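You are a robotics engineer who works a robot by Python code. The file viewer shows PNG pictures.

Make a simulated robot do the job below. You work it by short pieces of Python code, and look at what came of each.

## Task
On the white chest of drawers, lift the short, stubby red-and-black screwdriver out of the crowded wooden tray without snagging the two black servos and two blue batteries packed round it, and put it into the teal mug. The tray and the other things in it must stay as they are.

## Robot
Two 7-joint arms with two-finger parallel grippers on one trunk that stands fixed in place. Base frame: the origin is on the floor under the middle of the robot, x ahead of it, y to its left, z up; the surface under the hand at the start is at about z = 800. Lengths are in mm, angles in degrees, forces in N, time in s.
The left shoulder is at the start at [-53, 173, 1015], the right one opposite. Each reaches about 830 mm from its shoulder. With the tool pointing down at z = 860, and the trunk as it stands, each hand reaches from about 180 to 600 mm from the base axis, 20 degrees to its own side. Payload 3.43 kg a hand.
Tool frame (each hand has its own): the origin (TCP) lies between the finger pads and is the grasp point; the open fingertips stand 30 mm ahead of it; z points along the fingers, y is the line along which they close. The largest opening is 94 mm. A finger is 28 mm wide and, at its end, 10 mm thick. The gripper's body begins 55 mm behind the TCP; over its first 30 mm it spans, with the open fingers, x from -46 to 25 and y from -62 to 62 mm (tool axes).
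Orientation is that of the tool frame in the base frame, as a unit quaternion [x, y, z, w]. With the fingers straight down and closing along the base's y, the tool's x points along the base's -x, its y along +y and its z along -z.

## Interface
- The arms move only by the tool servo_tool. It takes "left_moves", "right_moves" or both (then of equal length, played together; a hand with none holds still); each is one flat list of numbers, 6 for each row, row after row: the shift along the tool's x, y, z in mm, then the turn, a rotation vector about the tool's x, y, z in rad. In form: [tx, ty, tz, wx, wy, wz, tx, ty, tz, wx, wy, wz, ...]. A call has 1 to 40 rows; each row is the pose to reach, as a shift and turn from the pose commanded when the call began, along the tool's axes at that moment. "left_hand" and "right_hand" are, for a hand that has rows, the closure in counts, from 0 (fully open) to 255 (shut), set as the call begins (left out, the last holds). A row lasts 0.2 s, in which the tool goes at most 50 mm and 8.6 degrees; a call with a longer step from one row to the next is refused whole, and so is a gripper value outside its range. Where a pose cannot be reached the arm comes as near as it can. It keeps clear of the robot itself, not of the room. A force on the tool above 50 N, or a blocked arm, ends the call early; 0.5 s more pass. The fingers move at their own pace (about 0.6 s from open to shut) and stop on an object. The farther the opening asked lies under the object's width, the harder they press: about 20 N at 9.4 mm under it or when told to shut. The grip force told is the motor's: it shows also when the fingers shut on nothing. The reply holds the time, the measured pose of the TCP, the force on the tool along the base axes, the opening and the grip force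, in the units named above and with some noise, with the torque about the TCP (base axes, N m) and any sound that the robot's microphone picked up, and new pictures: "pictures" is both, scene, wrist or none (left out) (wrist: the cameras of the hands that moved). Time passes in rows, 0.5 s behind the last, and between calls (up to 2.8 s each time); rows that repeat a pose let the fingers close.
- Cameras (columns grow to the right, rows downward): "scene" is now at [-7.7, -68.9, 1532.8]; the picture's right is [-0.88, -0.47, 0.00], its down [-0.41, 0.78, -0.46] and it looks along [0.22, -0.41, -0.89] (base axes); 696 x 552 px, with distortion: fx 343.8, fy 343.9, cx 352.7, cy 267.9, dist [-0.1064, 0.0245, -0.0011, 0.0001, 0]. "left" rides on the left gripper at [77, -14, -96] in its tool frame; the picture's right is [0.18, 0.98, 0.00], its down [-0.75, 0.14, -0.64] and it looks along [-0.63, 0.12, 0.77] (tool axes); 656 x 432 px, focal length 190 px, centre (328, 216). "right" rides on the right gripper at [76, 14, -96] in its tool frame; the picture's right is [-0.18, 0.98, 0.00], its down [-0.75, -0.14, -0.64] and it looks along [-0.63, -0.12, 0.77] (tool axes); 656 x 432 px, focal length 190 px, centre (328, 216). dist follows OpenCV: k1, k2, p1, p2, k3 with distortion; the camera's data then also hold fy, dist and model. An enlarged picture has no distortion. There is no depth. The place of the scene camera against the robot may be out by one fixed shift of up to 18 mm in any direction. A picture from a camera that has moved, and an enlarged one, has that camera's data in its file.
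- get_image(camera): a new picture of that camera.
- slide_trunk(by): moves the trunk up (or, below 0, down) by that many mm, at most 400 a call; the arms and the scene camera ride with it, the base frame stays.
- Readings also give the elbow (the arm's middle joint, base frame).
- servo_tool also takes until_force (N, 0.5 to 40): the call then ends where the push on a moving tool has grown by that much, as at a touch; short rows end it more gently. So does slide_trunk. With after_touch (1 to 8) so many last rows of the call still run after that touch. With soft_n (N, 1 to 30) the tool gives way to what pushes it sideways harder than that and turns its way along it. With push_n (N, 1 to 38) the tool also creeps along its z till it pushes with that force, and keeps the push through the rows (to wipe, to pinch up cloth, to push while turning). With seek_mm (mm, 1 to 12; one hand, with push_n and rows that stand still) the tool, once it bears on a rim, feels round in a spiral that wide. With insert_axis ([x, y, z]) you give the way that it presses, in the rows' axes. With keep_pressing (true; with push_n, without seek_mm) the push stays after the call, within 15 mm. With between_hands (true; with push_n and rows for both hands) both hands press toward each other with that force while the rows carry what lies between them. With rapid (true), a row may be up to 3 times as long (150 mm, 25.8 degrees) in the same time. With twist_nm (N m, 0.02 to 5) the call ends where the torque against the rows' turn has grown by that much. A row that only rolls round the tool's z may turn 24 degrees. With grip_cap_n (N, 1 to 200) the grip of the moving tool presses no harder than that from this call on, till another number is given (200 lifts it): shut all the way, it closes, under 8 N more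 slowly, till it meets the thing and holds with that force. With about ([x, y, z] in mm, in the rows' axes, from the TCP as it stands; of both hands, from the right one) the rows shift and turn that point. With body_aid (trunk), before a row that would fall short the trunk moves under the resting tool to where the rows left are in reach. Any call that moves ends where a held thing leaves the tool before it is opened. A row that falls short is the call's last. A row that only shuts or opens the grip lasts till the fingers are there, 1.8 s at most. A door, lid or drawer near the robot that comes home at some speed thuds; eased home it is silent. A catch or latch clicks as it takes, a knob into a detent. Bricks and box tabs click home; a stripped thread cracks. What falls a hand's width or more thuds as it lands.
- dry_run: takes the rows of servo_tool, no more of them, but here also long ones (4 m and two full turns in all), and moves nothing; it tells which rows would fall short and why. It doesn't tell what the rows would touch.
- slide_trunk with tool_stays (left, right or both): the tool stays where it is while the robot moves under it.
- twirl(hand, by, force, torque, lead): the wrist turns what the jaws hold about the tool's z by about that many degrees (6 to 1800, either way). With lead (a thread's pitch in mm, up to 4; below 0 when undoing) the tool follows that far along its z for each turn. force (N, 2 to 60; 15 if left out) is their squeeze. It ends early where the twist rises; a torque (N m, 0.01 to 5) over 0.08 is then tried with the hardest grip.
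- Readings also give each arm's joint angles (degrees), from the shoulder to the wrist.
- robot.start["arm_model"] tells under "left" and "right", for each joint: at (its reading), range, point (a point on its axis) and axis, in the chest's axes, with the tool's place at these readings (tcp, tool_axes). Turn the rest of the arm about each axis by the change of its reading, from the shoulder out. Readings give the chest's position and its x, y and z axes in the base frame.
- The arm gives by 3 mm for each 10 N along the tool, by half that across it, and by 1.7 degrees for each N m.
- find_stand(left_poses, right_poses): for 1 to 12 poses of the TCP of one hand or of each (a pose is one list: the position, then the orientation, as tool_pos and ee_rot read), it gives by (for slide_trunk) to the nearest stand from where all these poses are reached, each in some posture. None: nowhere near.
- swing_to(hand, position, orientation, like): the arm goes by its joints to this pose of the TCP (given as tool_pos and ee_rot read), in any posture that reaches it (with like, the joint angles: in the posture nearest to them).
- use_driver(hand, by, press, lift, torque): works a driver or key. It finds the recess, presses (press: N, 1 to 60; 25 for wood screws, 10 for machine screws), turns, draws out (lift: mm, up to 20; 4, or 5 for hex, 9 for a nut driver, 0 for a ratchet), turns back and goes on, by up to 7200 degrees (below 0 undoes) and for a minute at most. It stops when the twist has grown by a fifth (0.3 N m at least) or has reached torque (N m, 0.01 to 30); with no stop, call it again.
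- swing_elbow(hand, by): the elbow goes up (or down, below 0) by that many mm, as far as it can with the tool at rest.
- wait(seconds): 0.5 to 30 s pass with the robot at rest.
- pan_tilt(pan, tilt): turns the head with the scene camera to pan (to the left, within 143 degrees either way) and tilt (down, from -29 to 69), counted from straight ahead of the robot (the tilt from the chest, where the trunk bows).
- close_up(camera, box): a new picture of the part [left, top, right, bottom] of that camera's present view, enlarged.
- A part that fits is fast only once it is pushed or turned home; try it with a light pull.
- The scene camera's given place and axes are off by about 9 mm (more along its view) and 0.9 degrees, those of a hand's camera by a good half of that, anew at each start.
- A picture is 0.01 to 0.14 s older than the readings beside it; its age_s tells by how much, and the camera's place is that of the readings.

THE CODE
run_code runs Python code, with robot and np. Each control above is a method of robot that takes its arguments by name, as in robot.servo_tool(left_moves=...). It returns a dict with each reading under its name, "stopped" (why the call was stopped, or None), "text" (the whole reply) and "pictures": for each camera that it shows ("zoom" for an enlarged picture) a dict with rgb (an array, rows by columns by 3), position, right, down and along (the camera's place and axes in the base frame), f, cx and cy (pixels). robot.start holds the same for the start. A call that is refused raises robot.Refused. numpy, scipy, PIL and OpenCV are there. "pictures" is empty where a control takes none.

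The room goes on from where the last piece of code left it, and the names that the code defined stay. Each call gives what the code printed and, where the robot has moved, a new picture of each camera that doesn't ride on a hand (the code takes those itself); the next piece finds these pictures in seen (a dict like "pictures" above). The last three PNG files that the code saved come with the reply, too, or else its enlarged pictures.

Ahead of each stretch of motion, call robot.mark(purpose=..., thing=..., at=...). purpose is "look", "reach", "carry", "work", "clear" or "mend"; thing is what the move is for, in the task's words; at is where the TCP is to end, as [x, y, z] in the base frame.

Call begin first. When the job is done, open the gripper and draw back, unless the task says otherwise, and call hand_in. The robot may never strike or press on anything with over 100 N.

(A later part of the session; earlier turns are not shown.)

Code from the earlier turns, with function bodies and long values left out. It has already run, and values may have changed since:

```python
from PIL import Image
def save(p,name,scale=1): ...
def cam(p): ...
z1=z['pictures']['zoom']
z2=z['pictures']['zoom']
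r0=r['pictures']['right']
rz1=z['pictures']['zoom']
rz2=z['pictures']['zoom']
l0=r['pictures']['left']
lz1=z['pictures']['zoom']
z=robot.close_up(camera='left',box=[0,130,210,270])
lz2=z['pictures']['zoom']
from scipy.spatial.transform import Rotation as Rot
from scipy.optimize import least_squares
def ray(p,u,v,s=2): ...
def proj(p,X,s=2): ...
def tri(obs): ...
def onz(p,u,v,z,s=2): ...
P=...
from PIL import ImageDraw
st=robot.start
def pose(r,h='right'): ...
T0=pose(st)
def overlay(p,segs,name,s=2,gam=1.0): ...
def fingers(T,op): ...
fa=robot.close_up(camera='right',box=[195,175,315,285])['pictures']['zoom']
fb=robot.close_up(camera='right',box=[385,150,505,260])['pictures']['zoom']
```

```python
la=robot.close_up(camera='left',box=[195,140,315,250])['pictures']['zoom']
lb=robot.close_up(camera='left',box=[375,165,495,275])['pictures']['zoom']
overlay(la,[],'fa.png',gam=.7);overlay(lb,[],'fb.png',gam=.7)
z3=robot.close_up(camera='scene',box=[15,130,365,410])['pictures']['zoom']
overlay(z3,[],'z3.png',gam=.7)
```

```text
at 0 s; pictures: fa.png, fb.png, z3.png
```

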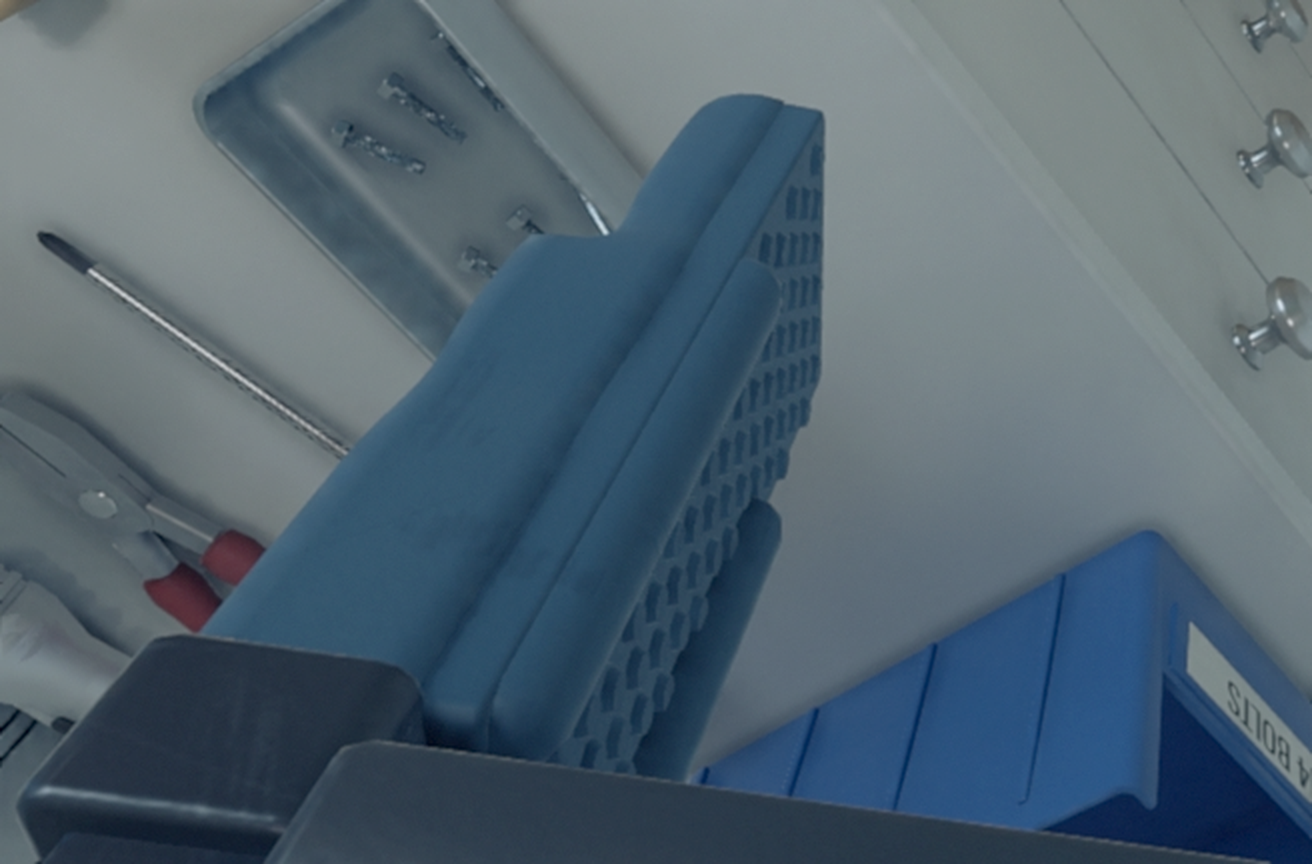

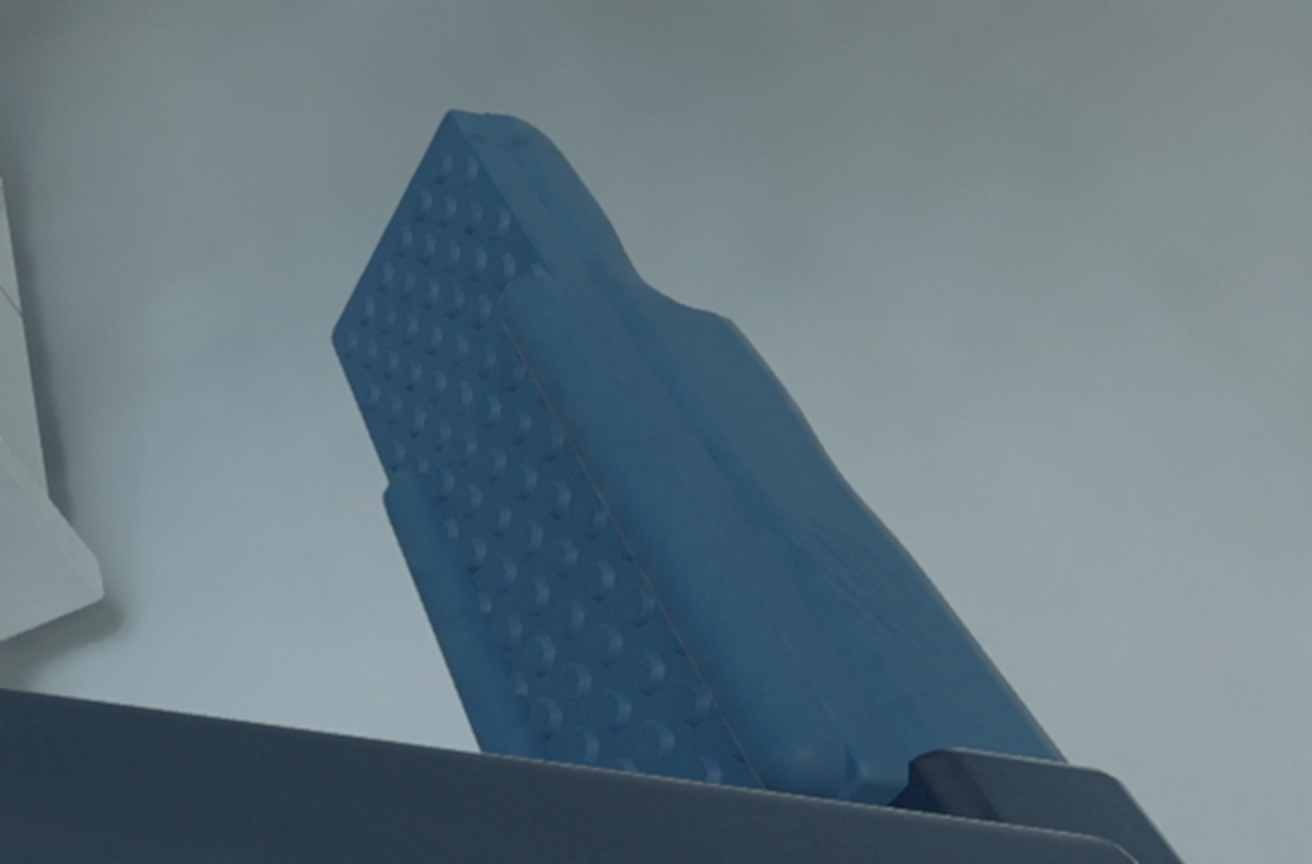

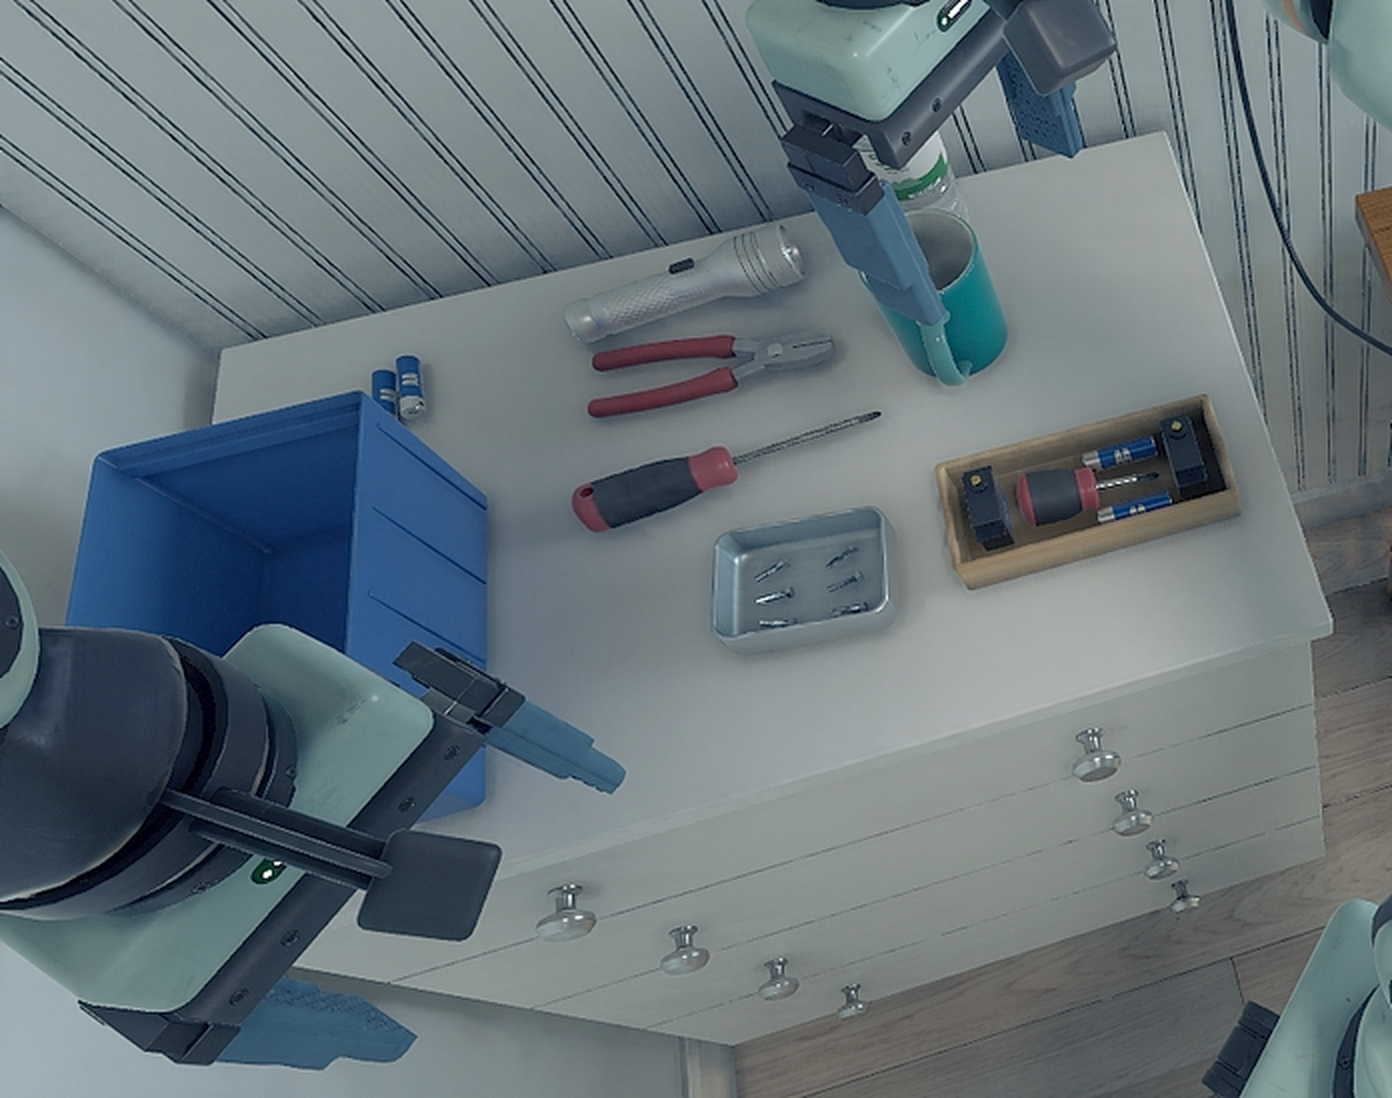

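```python
rb=robot.close_up(camera='right',box=[190,130,530,350])['pictures']['zoom']
lbb=robot.close_up(camera='left',box=[150,110,540,350])['pictures']['zoom']
lc=robot.close_up(camera='left',box=[200,20,420,200])['pictures']['zoom']
overlay(rb,[],'rb.png',gam=.6);overlay(lbb,[],'lbb.png',gam=.6);overlay(lc,[],'lc.png',gam=.7)
```

```text
at 0 s; pictures: rb.png, lbb.png, lc.png
```

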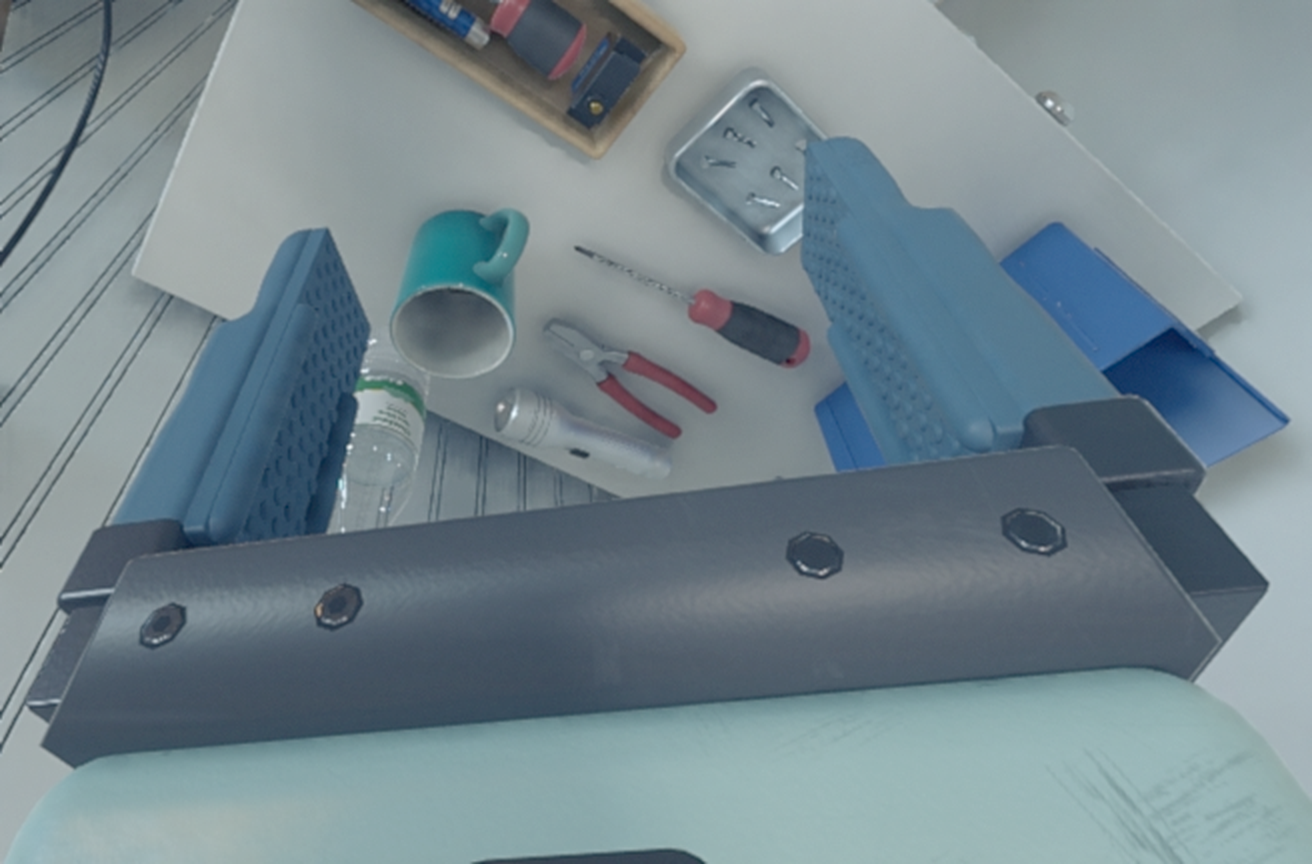

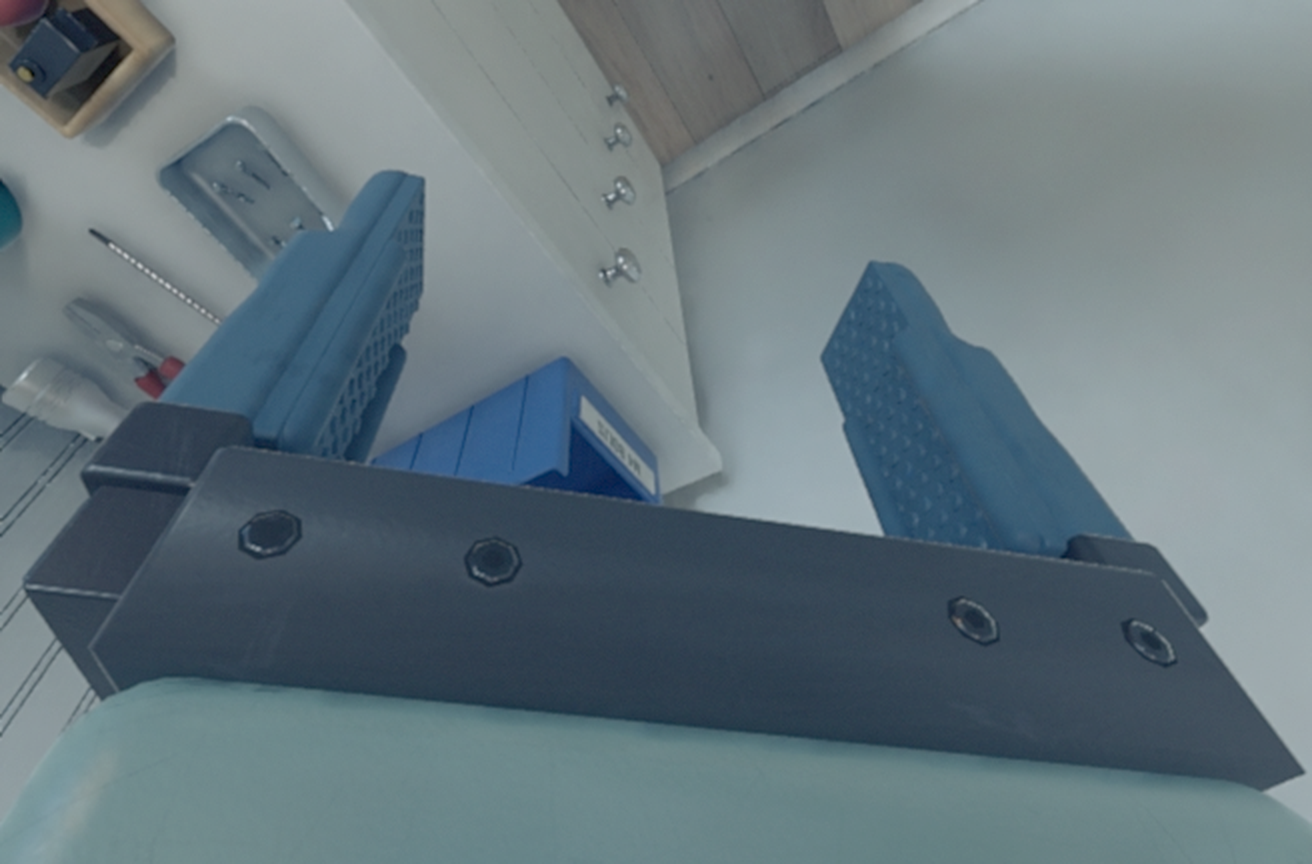

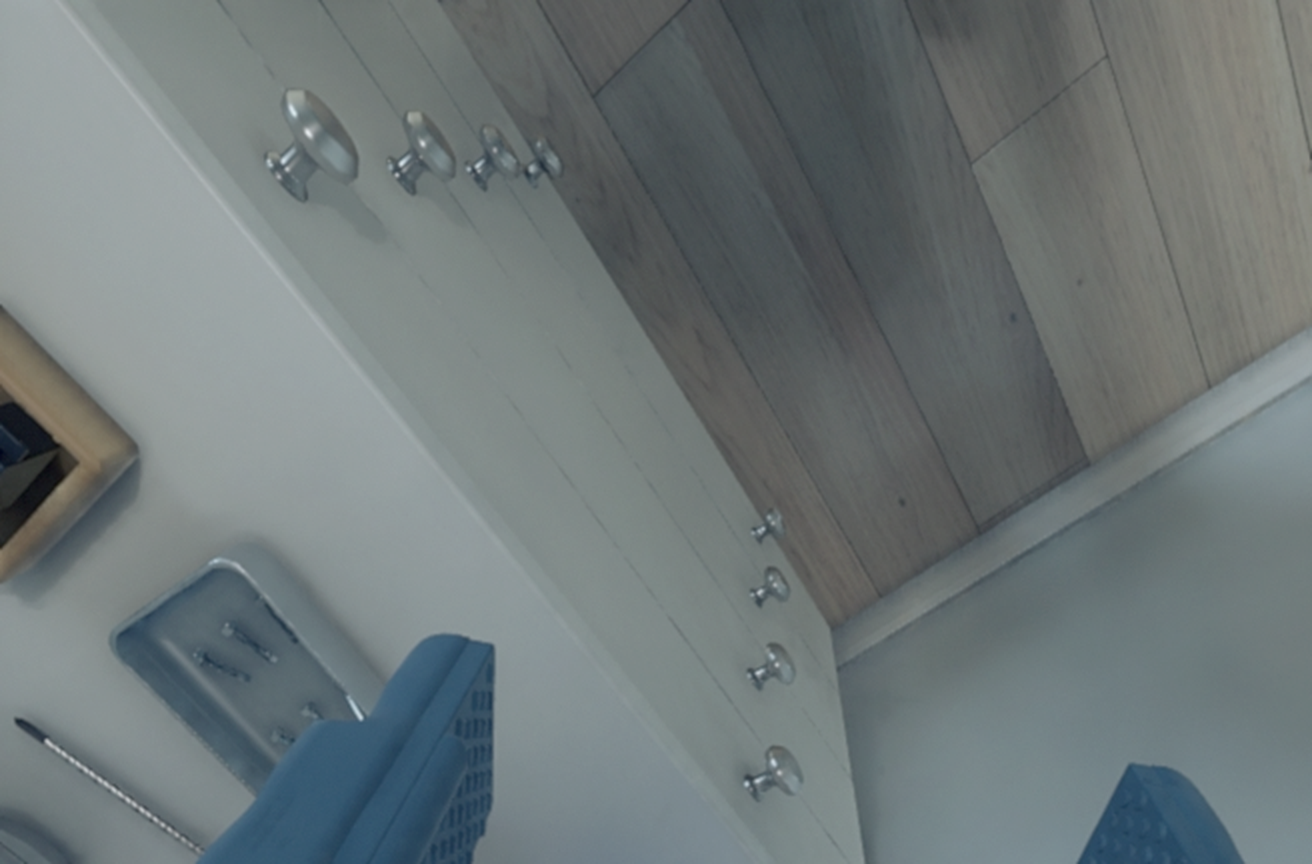

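```python
TL0=pose(st,'left')
for p in (z1,z2,z3): p['cam']='s'
for p in (r0,rz1,rz2,fa,fb,rb): p['cam']='r'; p['T']=T0; p['op']=94.3
for p in (l0,lz1,lz2,la,lb,lbb,lc): p['cam']='l'; p['T']=TL0; p['op']=94.2
def corr(p,c):
    B=np.array([p['right'],p['down'],p['along']],float).T
    U,_,Vt=np.linalg.svd(B);B=U@Vt
    B2=B@Rot.from_rotvec(np.radians(c[3:])).as_matrix()
    q=dict(p);q['position']=np.array(p['position'])+B@c[:3];q['right'],q['down'],q['along']=B2.T
    return q
W={k:P[k] for k in ('sA','sB','tip','C1','C2','I2','I3','I4','ltip')}
W['pivot']=[(z3,776,349),(rz2,867,431),(lz2,1136,457)]
W['cBR']=[(z3,1165,131),(fa,414,188)]
W['cFR']=[(z3,1333,624),(r0,603,15)]
W['cFL']=[(fb,1183,436),(lb,103,596)]
kn={'R1':[(z3,1096,765),(lc,320,135)],'R2':[(z3,1133,820),(lc,430,146)],'R3':[(z3,1161,866),(lc,499,152)],'R4':[(z3,1185,903),(lc,547,159)],
'L1':[(z3,566,923),(lc,784,770),(fb,800,48)],'L2':[(z3,685,959),(lc,780,664)],'L3':[(z3,777,986),(lc,777,584)],'L4':[(z3,851,1008),(lc,774,524)]}
W.update(kn)
W['btn']=[(z3,681,265),(rz2,854,633)]
sig={k:2.0 for k in W}; sig.update(sA=1.2,sB=1.2,C1=5,C2=5,I2=4,I3=4,I4=5,cFL=4,tip=2.5)
tipobs=[(fa,812,94,1,-1),(fa,901,300,-1,-1),(fb,296,117,1,1),(fb,283,362,-1,1),(la,823,111,1,-1),(la,821,380,-1,-1),(lb,451,110,1,1),(lb,332,336,-1,1)]
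scr=[(rb,163,625,0,-1),(rb,338,606,1,-1),(rb,815,555,1,1),(rb,1034,531,0,1),(lbb,270,534,0,-1),(lbb,494,561,1,-1),(lbb,974,620,1,1),(lbb,1150,642,0,1)]
def BA(W,sig,tipobs,scr,verbose=True,extra=None):
    keys=list(W)
    x0=np.concatenate([np.zeros(18),[14,-14,0,30],[20,42,22,-60]]+[tri(W[k])[0] for k in keys])
    ci={'s':0,'r':6,'l':12}
    def un(x):
        C={k:x[i:i+6] for k,i in ci.items()}
        return C,{k:x[26+3*i:29+3*i] for i,k in enumerate(keys)}
    def f(x,show=False):
        C,X=un(x);res=[];cache={}
        def cp(p):
            if id(p) not in cache: cache[id(p)]=corr(p,C[p['cam']])
            return cache[id(p)]
        res+=list(C['s']/[9,9,12,.7,.7,.7])+list(C['r']/[4,4,4,.45,.45,.45])+list(C['l']/[4,4,4,.45,.45,.45])
        g=x[18:22];s=x[22:26]
        res+=list((g-[13.7,-13.7,0.3,29.7])/[.7,.7,.7,.7])
        for k in keys:
            for p,u,v in W[k]:
                e=proj(cp(p),X[k])-[u,v];res+=list(e/sig.get(k,2))
                if show and np.abs(e).max()>2*sig.get(k,2): print('  res',k,p['cam'],e)
        for p,u,v,sx,sy in tipobs:
            Q=np.array([g[0] if sx>0 else g[1],sy*(p['op']/2+g[2]),g[3]]);e=proj(cp(p),p['T'][1]@Q+p['T'][0])-[u,v];res+=list(e/3)
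            if show: print('  tip',p['cam'],e)
        for p,u,v,i,sy in scr:
            Q=np.array([s[0],sy*s[1+i],s[3]]);e=proj(cp(p),p['T'][1]@Q+p['T'][0])-[u,v];res+=list(e/1.5)
            if show: print('  scr',p['cam'],e)
        for c in 'RL':
            for i in '234': res+=list((X[c+i][:2]-X[c+'1'][:2])/.5)
        for i in '1234': res.append((X['R'+i][2]-X['L'+i][2])/.5)
        res+=[(X['cBR'][2]-X['cFR'][2])/1,(X['cBR'][2]-X['cFL'][2])/1.5,(X['sA'][2]-X['sB'][2])/.3]
        if extra: res+=extra(X)
        return np.array(res)
    so=least_squares(f,x0,loss='soft_l1',f_scale=2)
    C,X=un(so.x)
    if verbose:
        f(so.x,True)
        sd=np.sqrt(np.diag(np.linalg.inv(so.jac.T@so.jac)))
        with np.printoptions(precision=2):
            for k in C: print(k,C[k],sd[ci[k]:ci[k]+6])
        print(so.x[18:26],so.cost)
        for i,k in enumerate(keys): print(k,X[k],sd[26+3*i:29+3*i])
    return C,X
C,X=BA(W,sig,tipobs,scr)
```

```text
tip r [ 0.2 -1.5]
  tip r [-0.   0.5]
  tip r [-0.1  1.8]
  tip r [ 1.4 -1.1]
  tip l [1.3 0.4]
  tip l [-1.1 -0.4]
  tip l [-0.1 -1.4]
  tip l [-0.1  1.7]
  scr r [-0.3  0.3]
  scr r [0.3 0.3]
  scr r [-0.4 -0.4]
  scr r [ 0.1 -0.1]
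  scr l [ 0.3 -0.4]
  scr l [-0.4  0.1]
  scr l [0.1 0.3]
  scr l [-0.1 -0. ]
s [ 9.43  3.09 -0.4  -0.62 -0.02  0.33] [2.46 1.78 2.59 0.12 0.18 0.13]
r [-7.01 -1.47 -5.87  0.55 -0.17  0.28] [0.23 0.71 1.88 0.13 0.1  0.09]
l [-6.5   3.84  6.57  0.11 -0.55 -0.59] [0.32 0.7  1.78 0.12 0.1  0.07]
[ 13.5 -13.5   0.2  29.7  23.6  39.2  21.5 -63. ] 16.71198541157903
sA [ 373.2 -306.6  847.1] [1.5 0.6 2.5]
sB [ 278.6 -401.6  847.1] [1.4 0.8 2.5]
tip [ 284.8 -379.8  810.6] [1.4 1.  2.8]
C1 [ 413.7 -309.5  828.3] [2.3 1.4 3.7]
C2 [ 281.1 -442.3  827.5] [1.6 1.8 3.2]
I2 [ 282.  -435.8  829.5] [1.5 1.5 3. ]
I3 [ 230.  -383.8  829.4] [1.5 1.4 4.2]
I4 [ 356.1 -258.1  827.6] [1.9 1.  3.4]
ltip [ 490.6 -335.7  802.2] [2.1 1.  3.1]
pivot [ 586.5 -341.2  810.3] [2.7 1.2 3.2]
cBR [ 455.7 -666.5  796. ] [2.8 3.5 4.2]
cFR [ 131.4 -342.5  795.9] [1.6 1.5 4.2]
cFL [639.  165.2 796.2] [4.2 3.  4.2]
R1 [ 248.7 -207.1  696. ] [1.6 1.  3.9]
R2 [ 248.7 -207.1  532.6] [1.6 1.1 5.5]
R3 [ 248.6 -207.1  356.8] [1.7 1.1 7.2]
R4 [ 248.8 -207.1  167.6] [1.7 1.1 9.4]
L1 [503.5  47.9 696. ] [2.5 1.5 3.9]
L2 [503.5  47.9 532.6] [2.5 1.5 5.5]
L3 [503.4  47.9 356.8] [2.5 1.6 7.2]
L4 [503.5  47.9 167.6] [2.5 1.6 9.4]
btn [ 679.4 -361.1  831. ] [6.5 1.7 6.2]
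at 0 s; pictures: none, as the robot has not moved
```

```python
C,X=BA(W,sig,tipobs,scr,verbose=False,extra=lambda X:[(X['cBR'][2]-800)/3])
cp=lambda p:corr(p,C[p['cam']])
ua=np.array([1,1,0])/2**.5; va=np.array([-1,1,0])/2**.5
uvz=lambda Q:np.array([Q@ua,Q@va,Q[2]])
xyz=lambda u,v,z:u*ua+v*va+np.array([0,0,z])
for k in ('sA','sB','tip','C1','C2','I2','I3','I4','cBR','cFR'): print(k,X[k],uvz(X[k]))
# mug rim
rimo=[(rz2,469,378),(rz2,723,385),(rz2,596,482),(rz2,500,447),(rz2,690,452),(lz2,445,225),(lz2,720,415),(lz2,600,388),(lz2,490,312)]
rimi=[(rz2,590,296),(rz2,476,378),(rz2,715,385),(rz2,680,327),(rz2,510,319),(lz2,600,218),(lz2,700,280),(lz2,757,365),(lz2,500,195)]
def fr(x):
    return [np.linalg.norm(onz(cp(p),u,v,x[2])[:2]-x[:2])-x[3] for p,u,v in rimo]+[np.linalg.norm(onz(cp(p),u,v,x[2])[:2]-x[:2])-x[4] for p,u,v in rimi]
so=least_squares(fr,[490,-430,900,40,37]);mug=so.x;print('mug',mug,so.fun,uvz(mug[:3]))
def circ(c,r,z): return [[c[0]+r*np.cos(t),c[1]+r*np.sin(t),z] for t in np.linspace(0,2*np.pi,50)]
# handle: silhouette points at red/black borders
for nm,o in {'butt ring':[(z1,(484+516)/2,(548+711)/2),(rz1,(783+712)/2,(502+613)/2)],'collar ring':[(z1,(635+661)/2,(539+662)/2),(rz1,(681+626)/2,(445+532)/2),(lz1,(727+648)/2,(453+503)/2)],'shaft':[(z1,824,565),(rz1,533,398),(lz1,548,339)]}.items():
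    Q,e=tri([(cp(p),u,v) for p,u,v in o]);print(nm,Q,uvz(Q),e)
for nm,p,u,v,zz in [('ring',rz1,783,502,821),('ring',rz1,712,613,821),('fat',rz1,737,467,821),('fat',rz1,664,584,821),('butt',rz1,769,574,821),('collar front',rz1,620,465,819),('batt1 end',rz1,676,391,811),('batt2 end',rz1,586,535,811),('batt1 0',rz1,517,275,811),('servoA',rz1,845,560,840),('servoA',rz1,760,672,840),('servoA',rz1,899,597,840),('servoA',rz1,815,710,840)]:
    print(nm,uvz(onz(cp(p),u,v,zz)))
# finger profile on plane x=+13.5
def ontool(p,u,v,xx):
    c,d=ray(cp(p),u,v);c=p['T'][1].T@(c-p['T'][0]);d=p['T'][1].T@d
    return c+d*(xx-c[0])/d[0]
for u,v in [(380,106),(415,122),(465,185),(505,243),(590,252),(690,365),(780,460),(930,630),(360,280),(610,715)]:
    print('finger',ontool(fb,u,v,12.5))
overlay(cp(lz2),[circ(mug,mug[3],mug[2]),circ(mug,mug[3],799)],'a.png')
overlay(cp(rz2),[circ(mug,mug[3],mug[2]),circ(mug,mug[3],799),circ(mug,mug[4],806)],'b.png',gam=.6)
```

```text
sA [ 372.7 -306.5  848.2] [  46.8 -480.3  848.2]
sB [ 278.3 -401.3  848.1] [ -87.  -480.5  848.1]
tip [ 284.5 -379.6  811.8] [ -67.3 -469.5  811.8]
C1 [ 413.2 -309.3  829.4] [  73.4 -510.9  829.4]
C2 [ 280.7 -442.   828.7] [-114.1 -511.   828.7]
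I2 [ 281.6 -435.5  830.6] [-108.8 -507.   830.6]
I3 [ 229.6 -383.5  830.5] [-108.8 -433.6  830.5]
I4 [ 355.6 -258.1  828.6] [  69.  -433.9  828.6]
cBR [ 454.3 -664.6  798.6] [-148.7 -791.2  798.6]
cFR [ 131.3 -342.   798.5] [-149.  -334.6  798.5]
mug [ 482.7 -416.   893.8   39.    36.5] [ 0.1  0.8 -0.   1.  -0.4  0.  -0.4 -0.7 -0.4 -0.6  0.4  0.8  0.  -0.3
 -0.5 -0.3 -0.   0.5] [  47.2 -635.5  893.8]
butt ring [ 344.9 -318.6  824.2] [  18.6 -469.2  824.2] [0.1 0.1]
collar ring [ 322.6 -341.3  819.5] [ -13.2 -469.4  819.5] [0.1 0.6 0.5]
shaft [ 295.4 -369.   814.6] [ -52.  -469.9  814.6] [0.4 0.2 0.2]
ring [  18.7 -452.3  821. ]
ring [  20.1 -488.6  821. ]
fat [   2.8 -452.   821. ]
fat [   3.9 -489.5  821. ]
butt [  27.2 -470.3  821. ]
collar front [ -23.7 -470.   819. ]
batt1 end [ -20.4 -447.5  811. ]
batt2 end [ -20.6 -493.4  811. ]
batt1 0 [ -70.  -447.9  811. ]
servoA [  37.5 -451.1  840. ]
servoA [  36.8 -489.3  840. ]
servoA [  56.  -450.6  840. ]
servoA [  56.7 -489.5  840. ]
finger [12.5 55.7 31.4]
finger [12.5 57.5 27.2]
finger [12.5 57.4 14.9]
finger [12.5 56.9  5.1]
finger [12.5 62.   2. ]
finger [ 12.5  62.  -13.7]
finger [ 12.5  62.4 -24.7]
finger [ 12.5  62.3 -40.3]
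finger [12.5 45.2  3.2]
finger [ 12.5  44.  -43.4]
at 0 s; pictures: a.png, b.png
```

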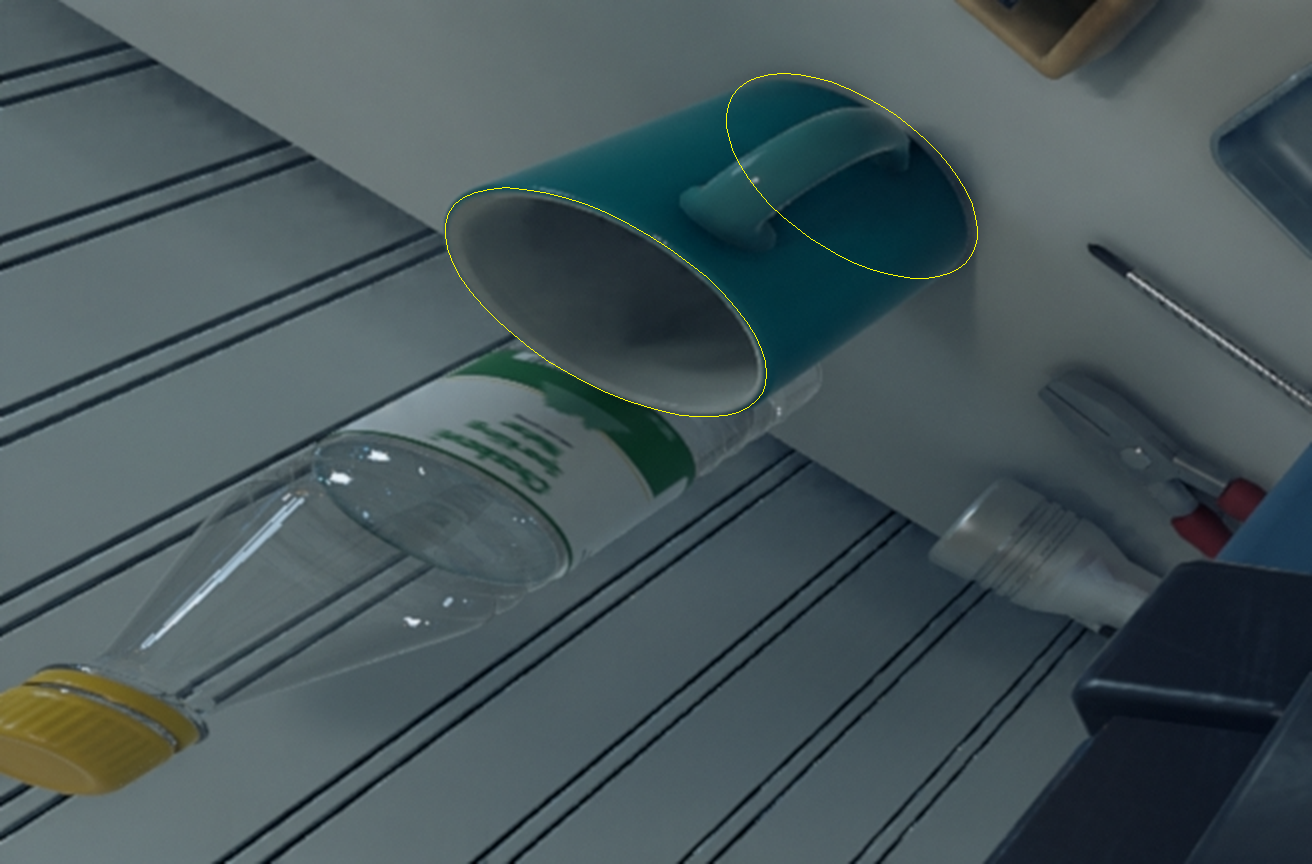

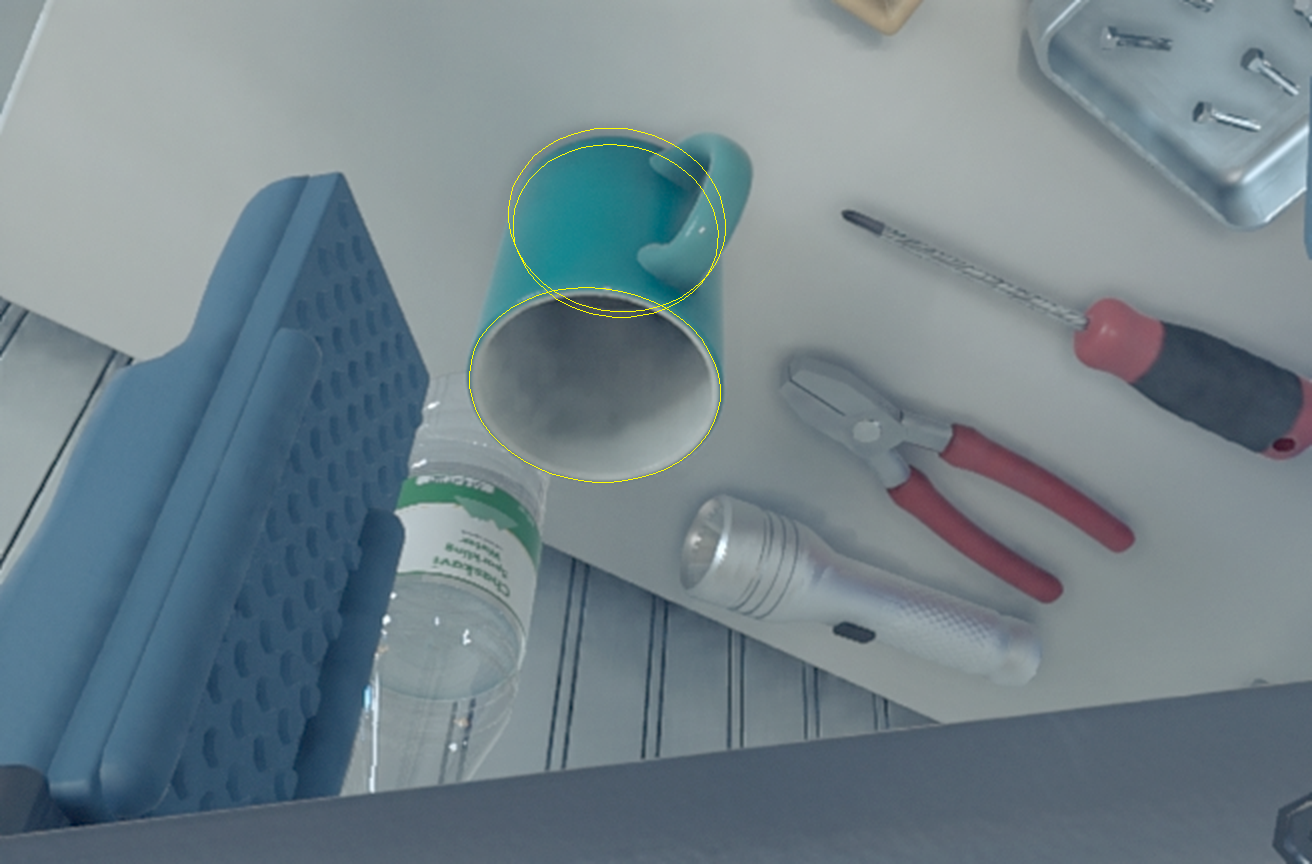

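```python
Q,e=tri([(cp(lz2),440,513),(cp(rz2),450,640)]);print('bottle',Q,uvz(Q),e);bottle=Q
def Rtool(yaw,alpha):
    h=np.array([np.cos(np.radians(yaw)),np.sin(np.radians(yaw)),0]);a=np.radians(alpha);k=np.array([0,0,1.])
    zz=h*np.sin(a)-k*np.cos(a);xx=-h*np.cos(a)-k*np.sin(a)
    return np.array([xx,np.cross(zz,xx),zz]).T
def rows(Tc,poses):
    out=[]
    for p,R in poses: out+=list(Tc[1].T@(p-Tc[0]))+list(Rot.from_matrix(Tc[1].T@R).as_rotvec())
    return [float(x) for x in out]
Rg=Rtool(45,0);G=xyz(11,-470.2,841);print(G)
for yaw in (30,15,0):
    Rm=Rtool(yaw,70);M=np.array([mug[0],mug[1],914])-Rm[:,2]*15
    ps=[(G+[0,0,60],Rg),(G,Rg),(G+[0,0,70],Rg),((G+M)/2+[0,0,100],Rtool((45+yaw)/2,35)),(M+[0,0,80],Rm),(M,Rm)]
    d=robot.dry_run(right_moves=rows(T0,ps));print(yaw,M,d['text'])
```

```text
bottle [ 558.2 -484.3  918.3] [  52.2 -737.1  918.3] [0.9 0.9]
[ 340.3 -324.7  841. ]
30 [ 470.5 -423.1  919.1] every row is in reach
15 [ 469.1 -419.7  919.1] every row is in reach
0 [ 468.6 -416.   919.1] every row is in reach
at 0 s; pictures: scene
```

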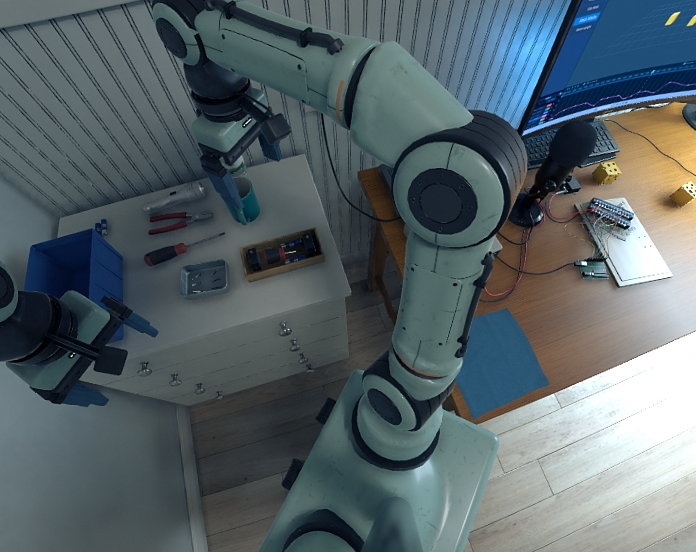

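```python
from scipy.spatial.transform import Slerp
def ease(t): return t*t*(3-2*t)
def line(Ta,Tb,n):
    sl=Slerp([0,1],Rot.from_matrix([Ta[1],Tb[1]]))
    return [(Ta[0]+(Tb[0]-Ta[0])*ease(i/n),sl(ease(i/n)).as_matrix()) for i in range(1,n+1)]
def show(r):
    print(r['stopped'],{k:r[k] for k in r if k.startswith('right_') or k in('time','chest position')})
H=G+[0,0,52]
robot.mark(purpose='reach',thing='stubby red-and-black screwdriver',at=G.tolist())
r=robot.servo_tool(right_moves=rows(T0,line(T0,(H,Rg),13)),right_hand=131,pictures='wrist')
Tc=(H,Rg);print(r['text'])
T1=pose(r);print(uvz(T1[0]))
r1=r['pictures']['right'];r1.update(cam='r',T=T1,op=r['right_opening'])
h1=robot.close_up(camera='right',box=[235,95,445,245])['pictures']['zoom'];h1.update(cam='r',T=T1,op=r['right_opening'])
overlay(cp(r1),[[X[k]] for k in X if k in('sA','sB','tip','C1','C2','I2','I3','I4','ltip')]+[circ(mug,mug[3],mug[2])],'a.png',gam=.7)
overlay(cp(h1),[],'b.png',gam=.6)
```

```text
time: 3.2
left_tool_pos: [297.2, -2.1, 1109.4]
left_ee_rot: [0.0, 1.0, 0.0, 0.0]
left_ft_force: [-0.4, 0.3, -0.1]
left_ft_torque: [0.02, 0.03, -0.03]
left_opening: 94.2
left_gripper_force: 0.1
left_joint angles: [-41.9, 15.5, 0.9, 88.8, -20.2, 84.3, 45.1]
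left_elbow: [78.0, 200.2, 1311.9]
right_tool_pos: [342.1, -325.2, 891.7]
right_ee_rot: [-0.383, 0.924, 0.001, -0.001]
right_ft_force: [0.0, 0.3, 0.0]
right_ft_torque: [0.01, -0.03, 0.0]
right_opening: 45.1
right_gripper_force: 0.1
right_joint angles: [20.5, 15.4, 7.2, 105.8, -25.7, 49.3, -44.7]
right_elbow: [96.3, -311.5, 1267.4]
right joints allow a turn about the tool's z of: [270.0, -140.0]
trunk travel left (down, up): [-291.0, 45.0]
chest position: [-82.9, -1.4, 1018.4]
chest axes: [[0.9911, 0.0, -0.1331], [0.0, 1.0, 0.0], [0.1331, 0.0, 0.9911]]
head pan, tilt: [-62.2, 62.5]
[  12.  -471.9  891.7]
at 3 s; pictures: scene, a.png, b.png
```

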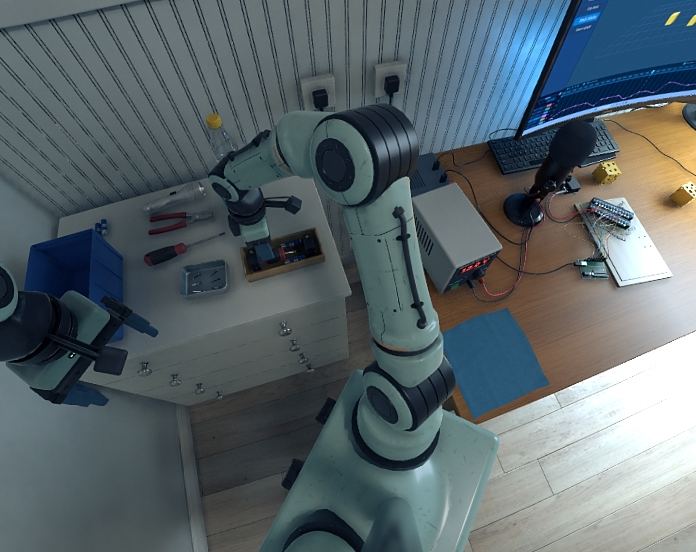

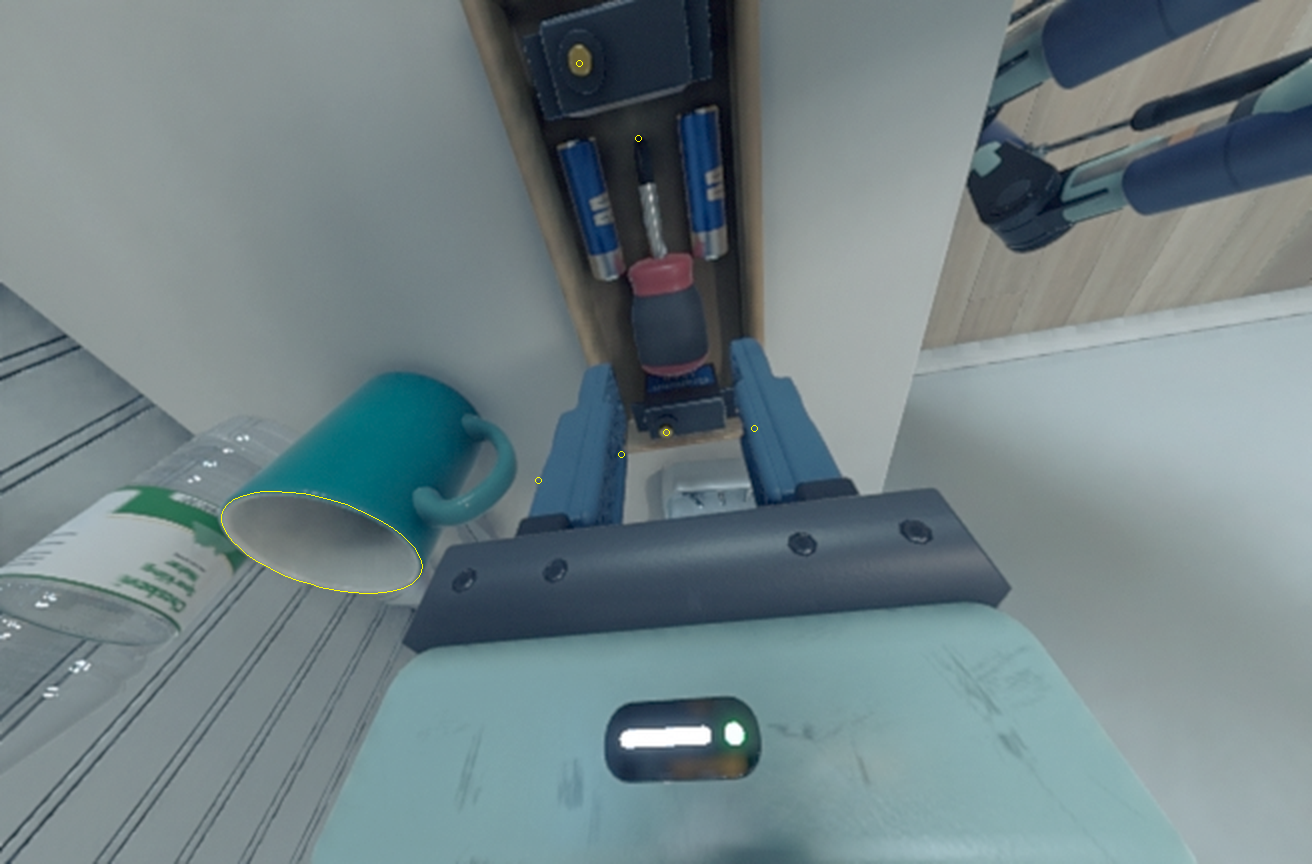

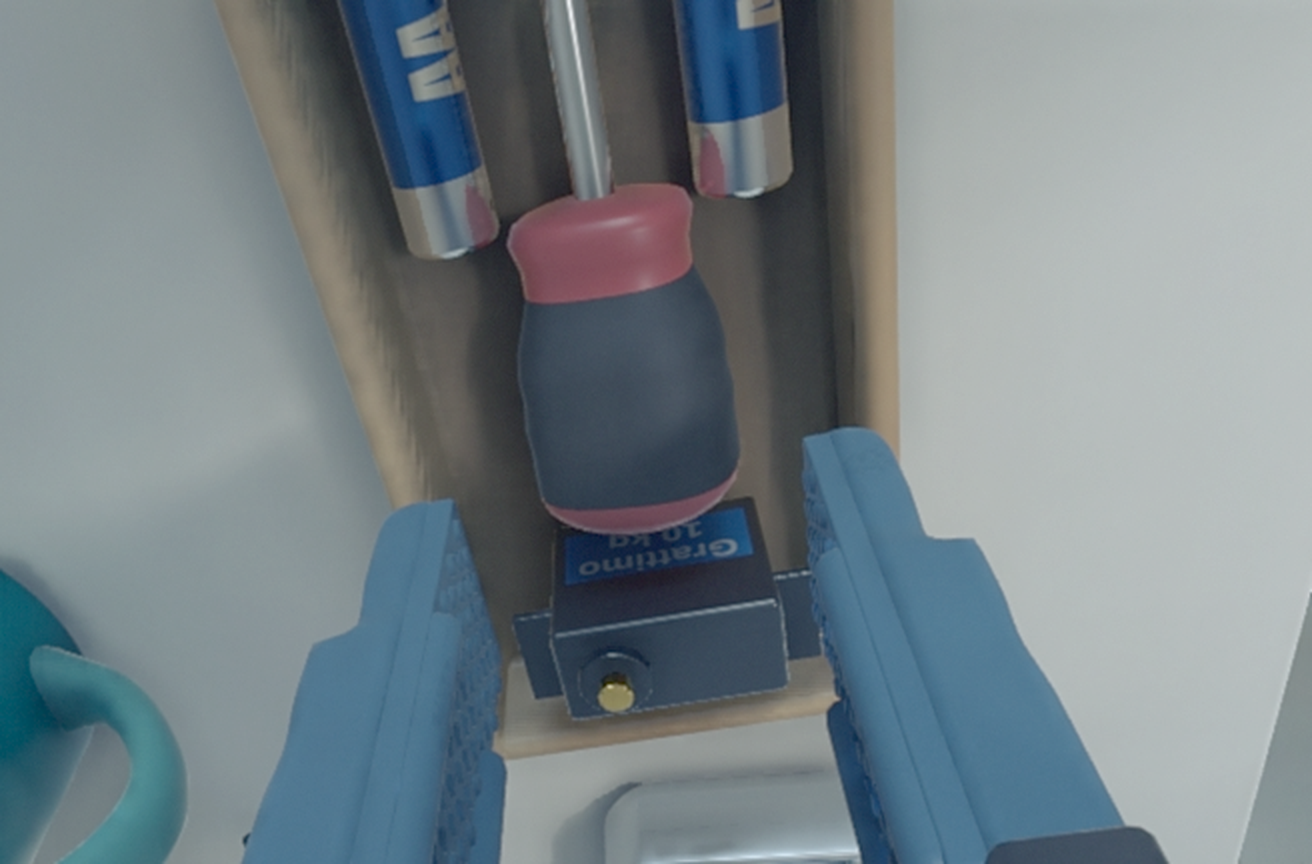

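```python
def shot(camera,box,T=None,op=None):
    r=robot.close_up(camera=camera,box=box);p=r['pictures']['zoom'];p['cam']=camera[0]
    return p,r
h2,rr=shot('right',[235,95,445,245]);print(rr['text']);print(cam({k:v for k,v in h2.items()}));print(h1['position'],r1['position'])
W2=dict(W);W2['sA']=W['sA']+[(h1,617,695)];W2['sB']=W['sB']+[(r1,579,60)];W2['tip']=W['tip']+[(r1,638,138)]
tip2=tipobs+[(h1,452,499,1,-1),(h1,804,439,1,1)]
C,X=BA(W2,sig,tip2,scr,verbose=True,extra=lambda X:[(X['cBR'][2]-800)/3])
for nm,u,v,zz in [('fatL',518,380,823),('fatR',732,380,823),('ringL',543,500,824),('ringR',739,460,824),('outL',350,385,828),('outR',898,385,828),('shaft',577,90,817),('floorL',440,440,804),('floorR',835,385,804),('svA',553,636,841),('svA',776,600,841)]:
    print(nm,uvz(onz(cp(h1),u,v,zz)))
def foot(Gp,op,z):
    S=[]
    for sg in(-1,1):
        y=sg*op/2;q=np.array([[14,y,0],[14,y+sg*10,0],[-14,y+sg*10,0],[-14,y,0],[14,y,0]])@Rg.T+[Gp[0],Gp[1],z];S.append(q)
    return S
overlay(cp(h2),foot(G,45.1,823),'b.png',gam=.6)
```

```text
2.88 times; it has an f, cx and cy of its own
{'position': [277.1, -368.8, 989.2], 'right': [-0.5629, 0.8265, 0.0034], 'down': [0.6351, 0.4299, 0.6417], 'along': [0.529, 0.3634, -0.7669], 'f': 548.0, 'cx': 293.4, 'cy': 348.5, 'age_s': 0.095, 'cam': 'r'}
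[ 277.1 -368.8  989.2] [ 277.1 -368.8  989.2]
  tip r [ 1.1 -3.6]
  tip r [ 1.2 -0.3]
  tip r [ 1.6 -0.3]
  tip r [ 3.1 -1.8]
  tip l [ 1.1 -0.6]
  tip l [-1.1 -0.2]
  tip l [-0.2 -2.7]
  tip l [-0.4  1.6]
  tip r [-2.9  8.1]
  tip r [-12.    7.5]
  scr r [-0.3 -0.1]
  scr r [ 0.2 -0. ]
  scr r [-0.3 -0.3]
  scr r [ 0.4 -0. ]
  scr l [ 0.6 -0.3]
  scr l [-0.4  0.2]
  scr l [0.  0.5]
  scr l [-0.1  0.2]
s [ 9.99  2.47 -1.87 -0.61  0.03  0.3 ] [2.34 1.75 2.36 0.12 0.17 0.12]
r [-7.   -0.86 -7.49  0.61 -0.24  0.25] [0.16 0.63 1.21 0.07 0.08 0.09]
l [-6.46  4.42  4.95  0.17 -0.6  -0.58] [0.25 0.64 1.14 0.08 0.07 0.05]
[ 13.7 -13.8   0.8  29.7  23.9  39.4  21.6 -64.4] 30.082420500164602
sA [ 371.9 -307.   848.9] [0.4 0.4 1.2]
sB [ 277.4 -402.   848.9] [0.5 0.5 1.2]
tip [ 283.7 -380.2  812.4] [0.6 0.7 1.6]
C1 [ 412.5 -309.9  829.9] [1.7 1.3 3.1]
C2 [ 279.8 -442.6  829.5] [0.9 1.6 2.2]
I2 [ 280.7 -436.1  831.4] [0.8 1.3 1.9]
I3 [ 228.8 -384.1  831.3] [1.  1.3 3.7]
I4 [ 354.9 -258.6  829.2] [1.3 1.  2.8]
ltip [ 489.3 -336.1  803.8] [1.1 0.9 2. ]
pivot [ 585.1 -341.7  811.9] [1.6 1.1 2.1]
cBR [ 454.  -666.3  798.5] [1.6 2.4 2.2]
cFR [ 130.3 -342.7  798.4] [1.1 1.3 2.4]
cFL [636.8 163.4 798.4] [2.9 2.2 2.4]
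R1 [ 247.4 -207.9  697.1] [0.8 1.  2.3]
R2 [ 247.4 -207.9  533.7] [0.8 1.  3.8]
R3 [ 247.3 -207.9  357.6] [0.9 1.  5.2]
R4 [ 247.4 -207.9  168. ] [0.9 1.1 7. ]
L1 [502.3  47.1 697.1] [1.4 1.1 2.3]
L2 [502.3  47.2 533.7] [1.4 1.1 3.8]
L3 [502.2  47.2 357.6] [1.5 1.1 5.2]
L4 [502.3  47.1 168. ] [1.5 1.2 7. ]
btn [ 678.4 -361.7  832. ] [6.1 1.6 5.8]
fatL [  -1.7 -487.3  823. ]
fatR [   5.1 -453.   823. ]
ringL [  20.1 -487.9  824. ]
ringR [  19.1 -453.4  824. ]
outL [  -8.1 -513.   828. ]
outR [   8.8 -427.4  828. ]
shaft [ -40.  -469.7  817. ]
floorL [  14.7 -507.2  804. ]
floorR [  18.1 -433.6  804. ]
svA [  37.2 -489.5  841. ]
svA [  37.1 -451.   841. ]
at 3 s; pictures: b.png
```

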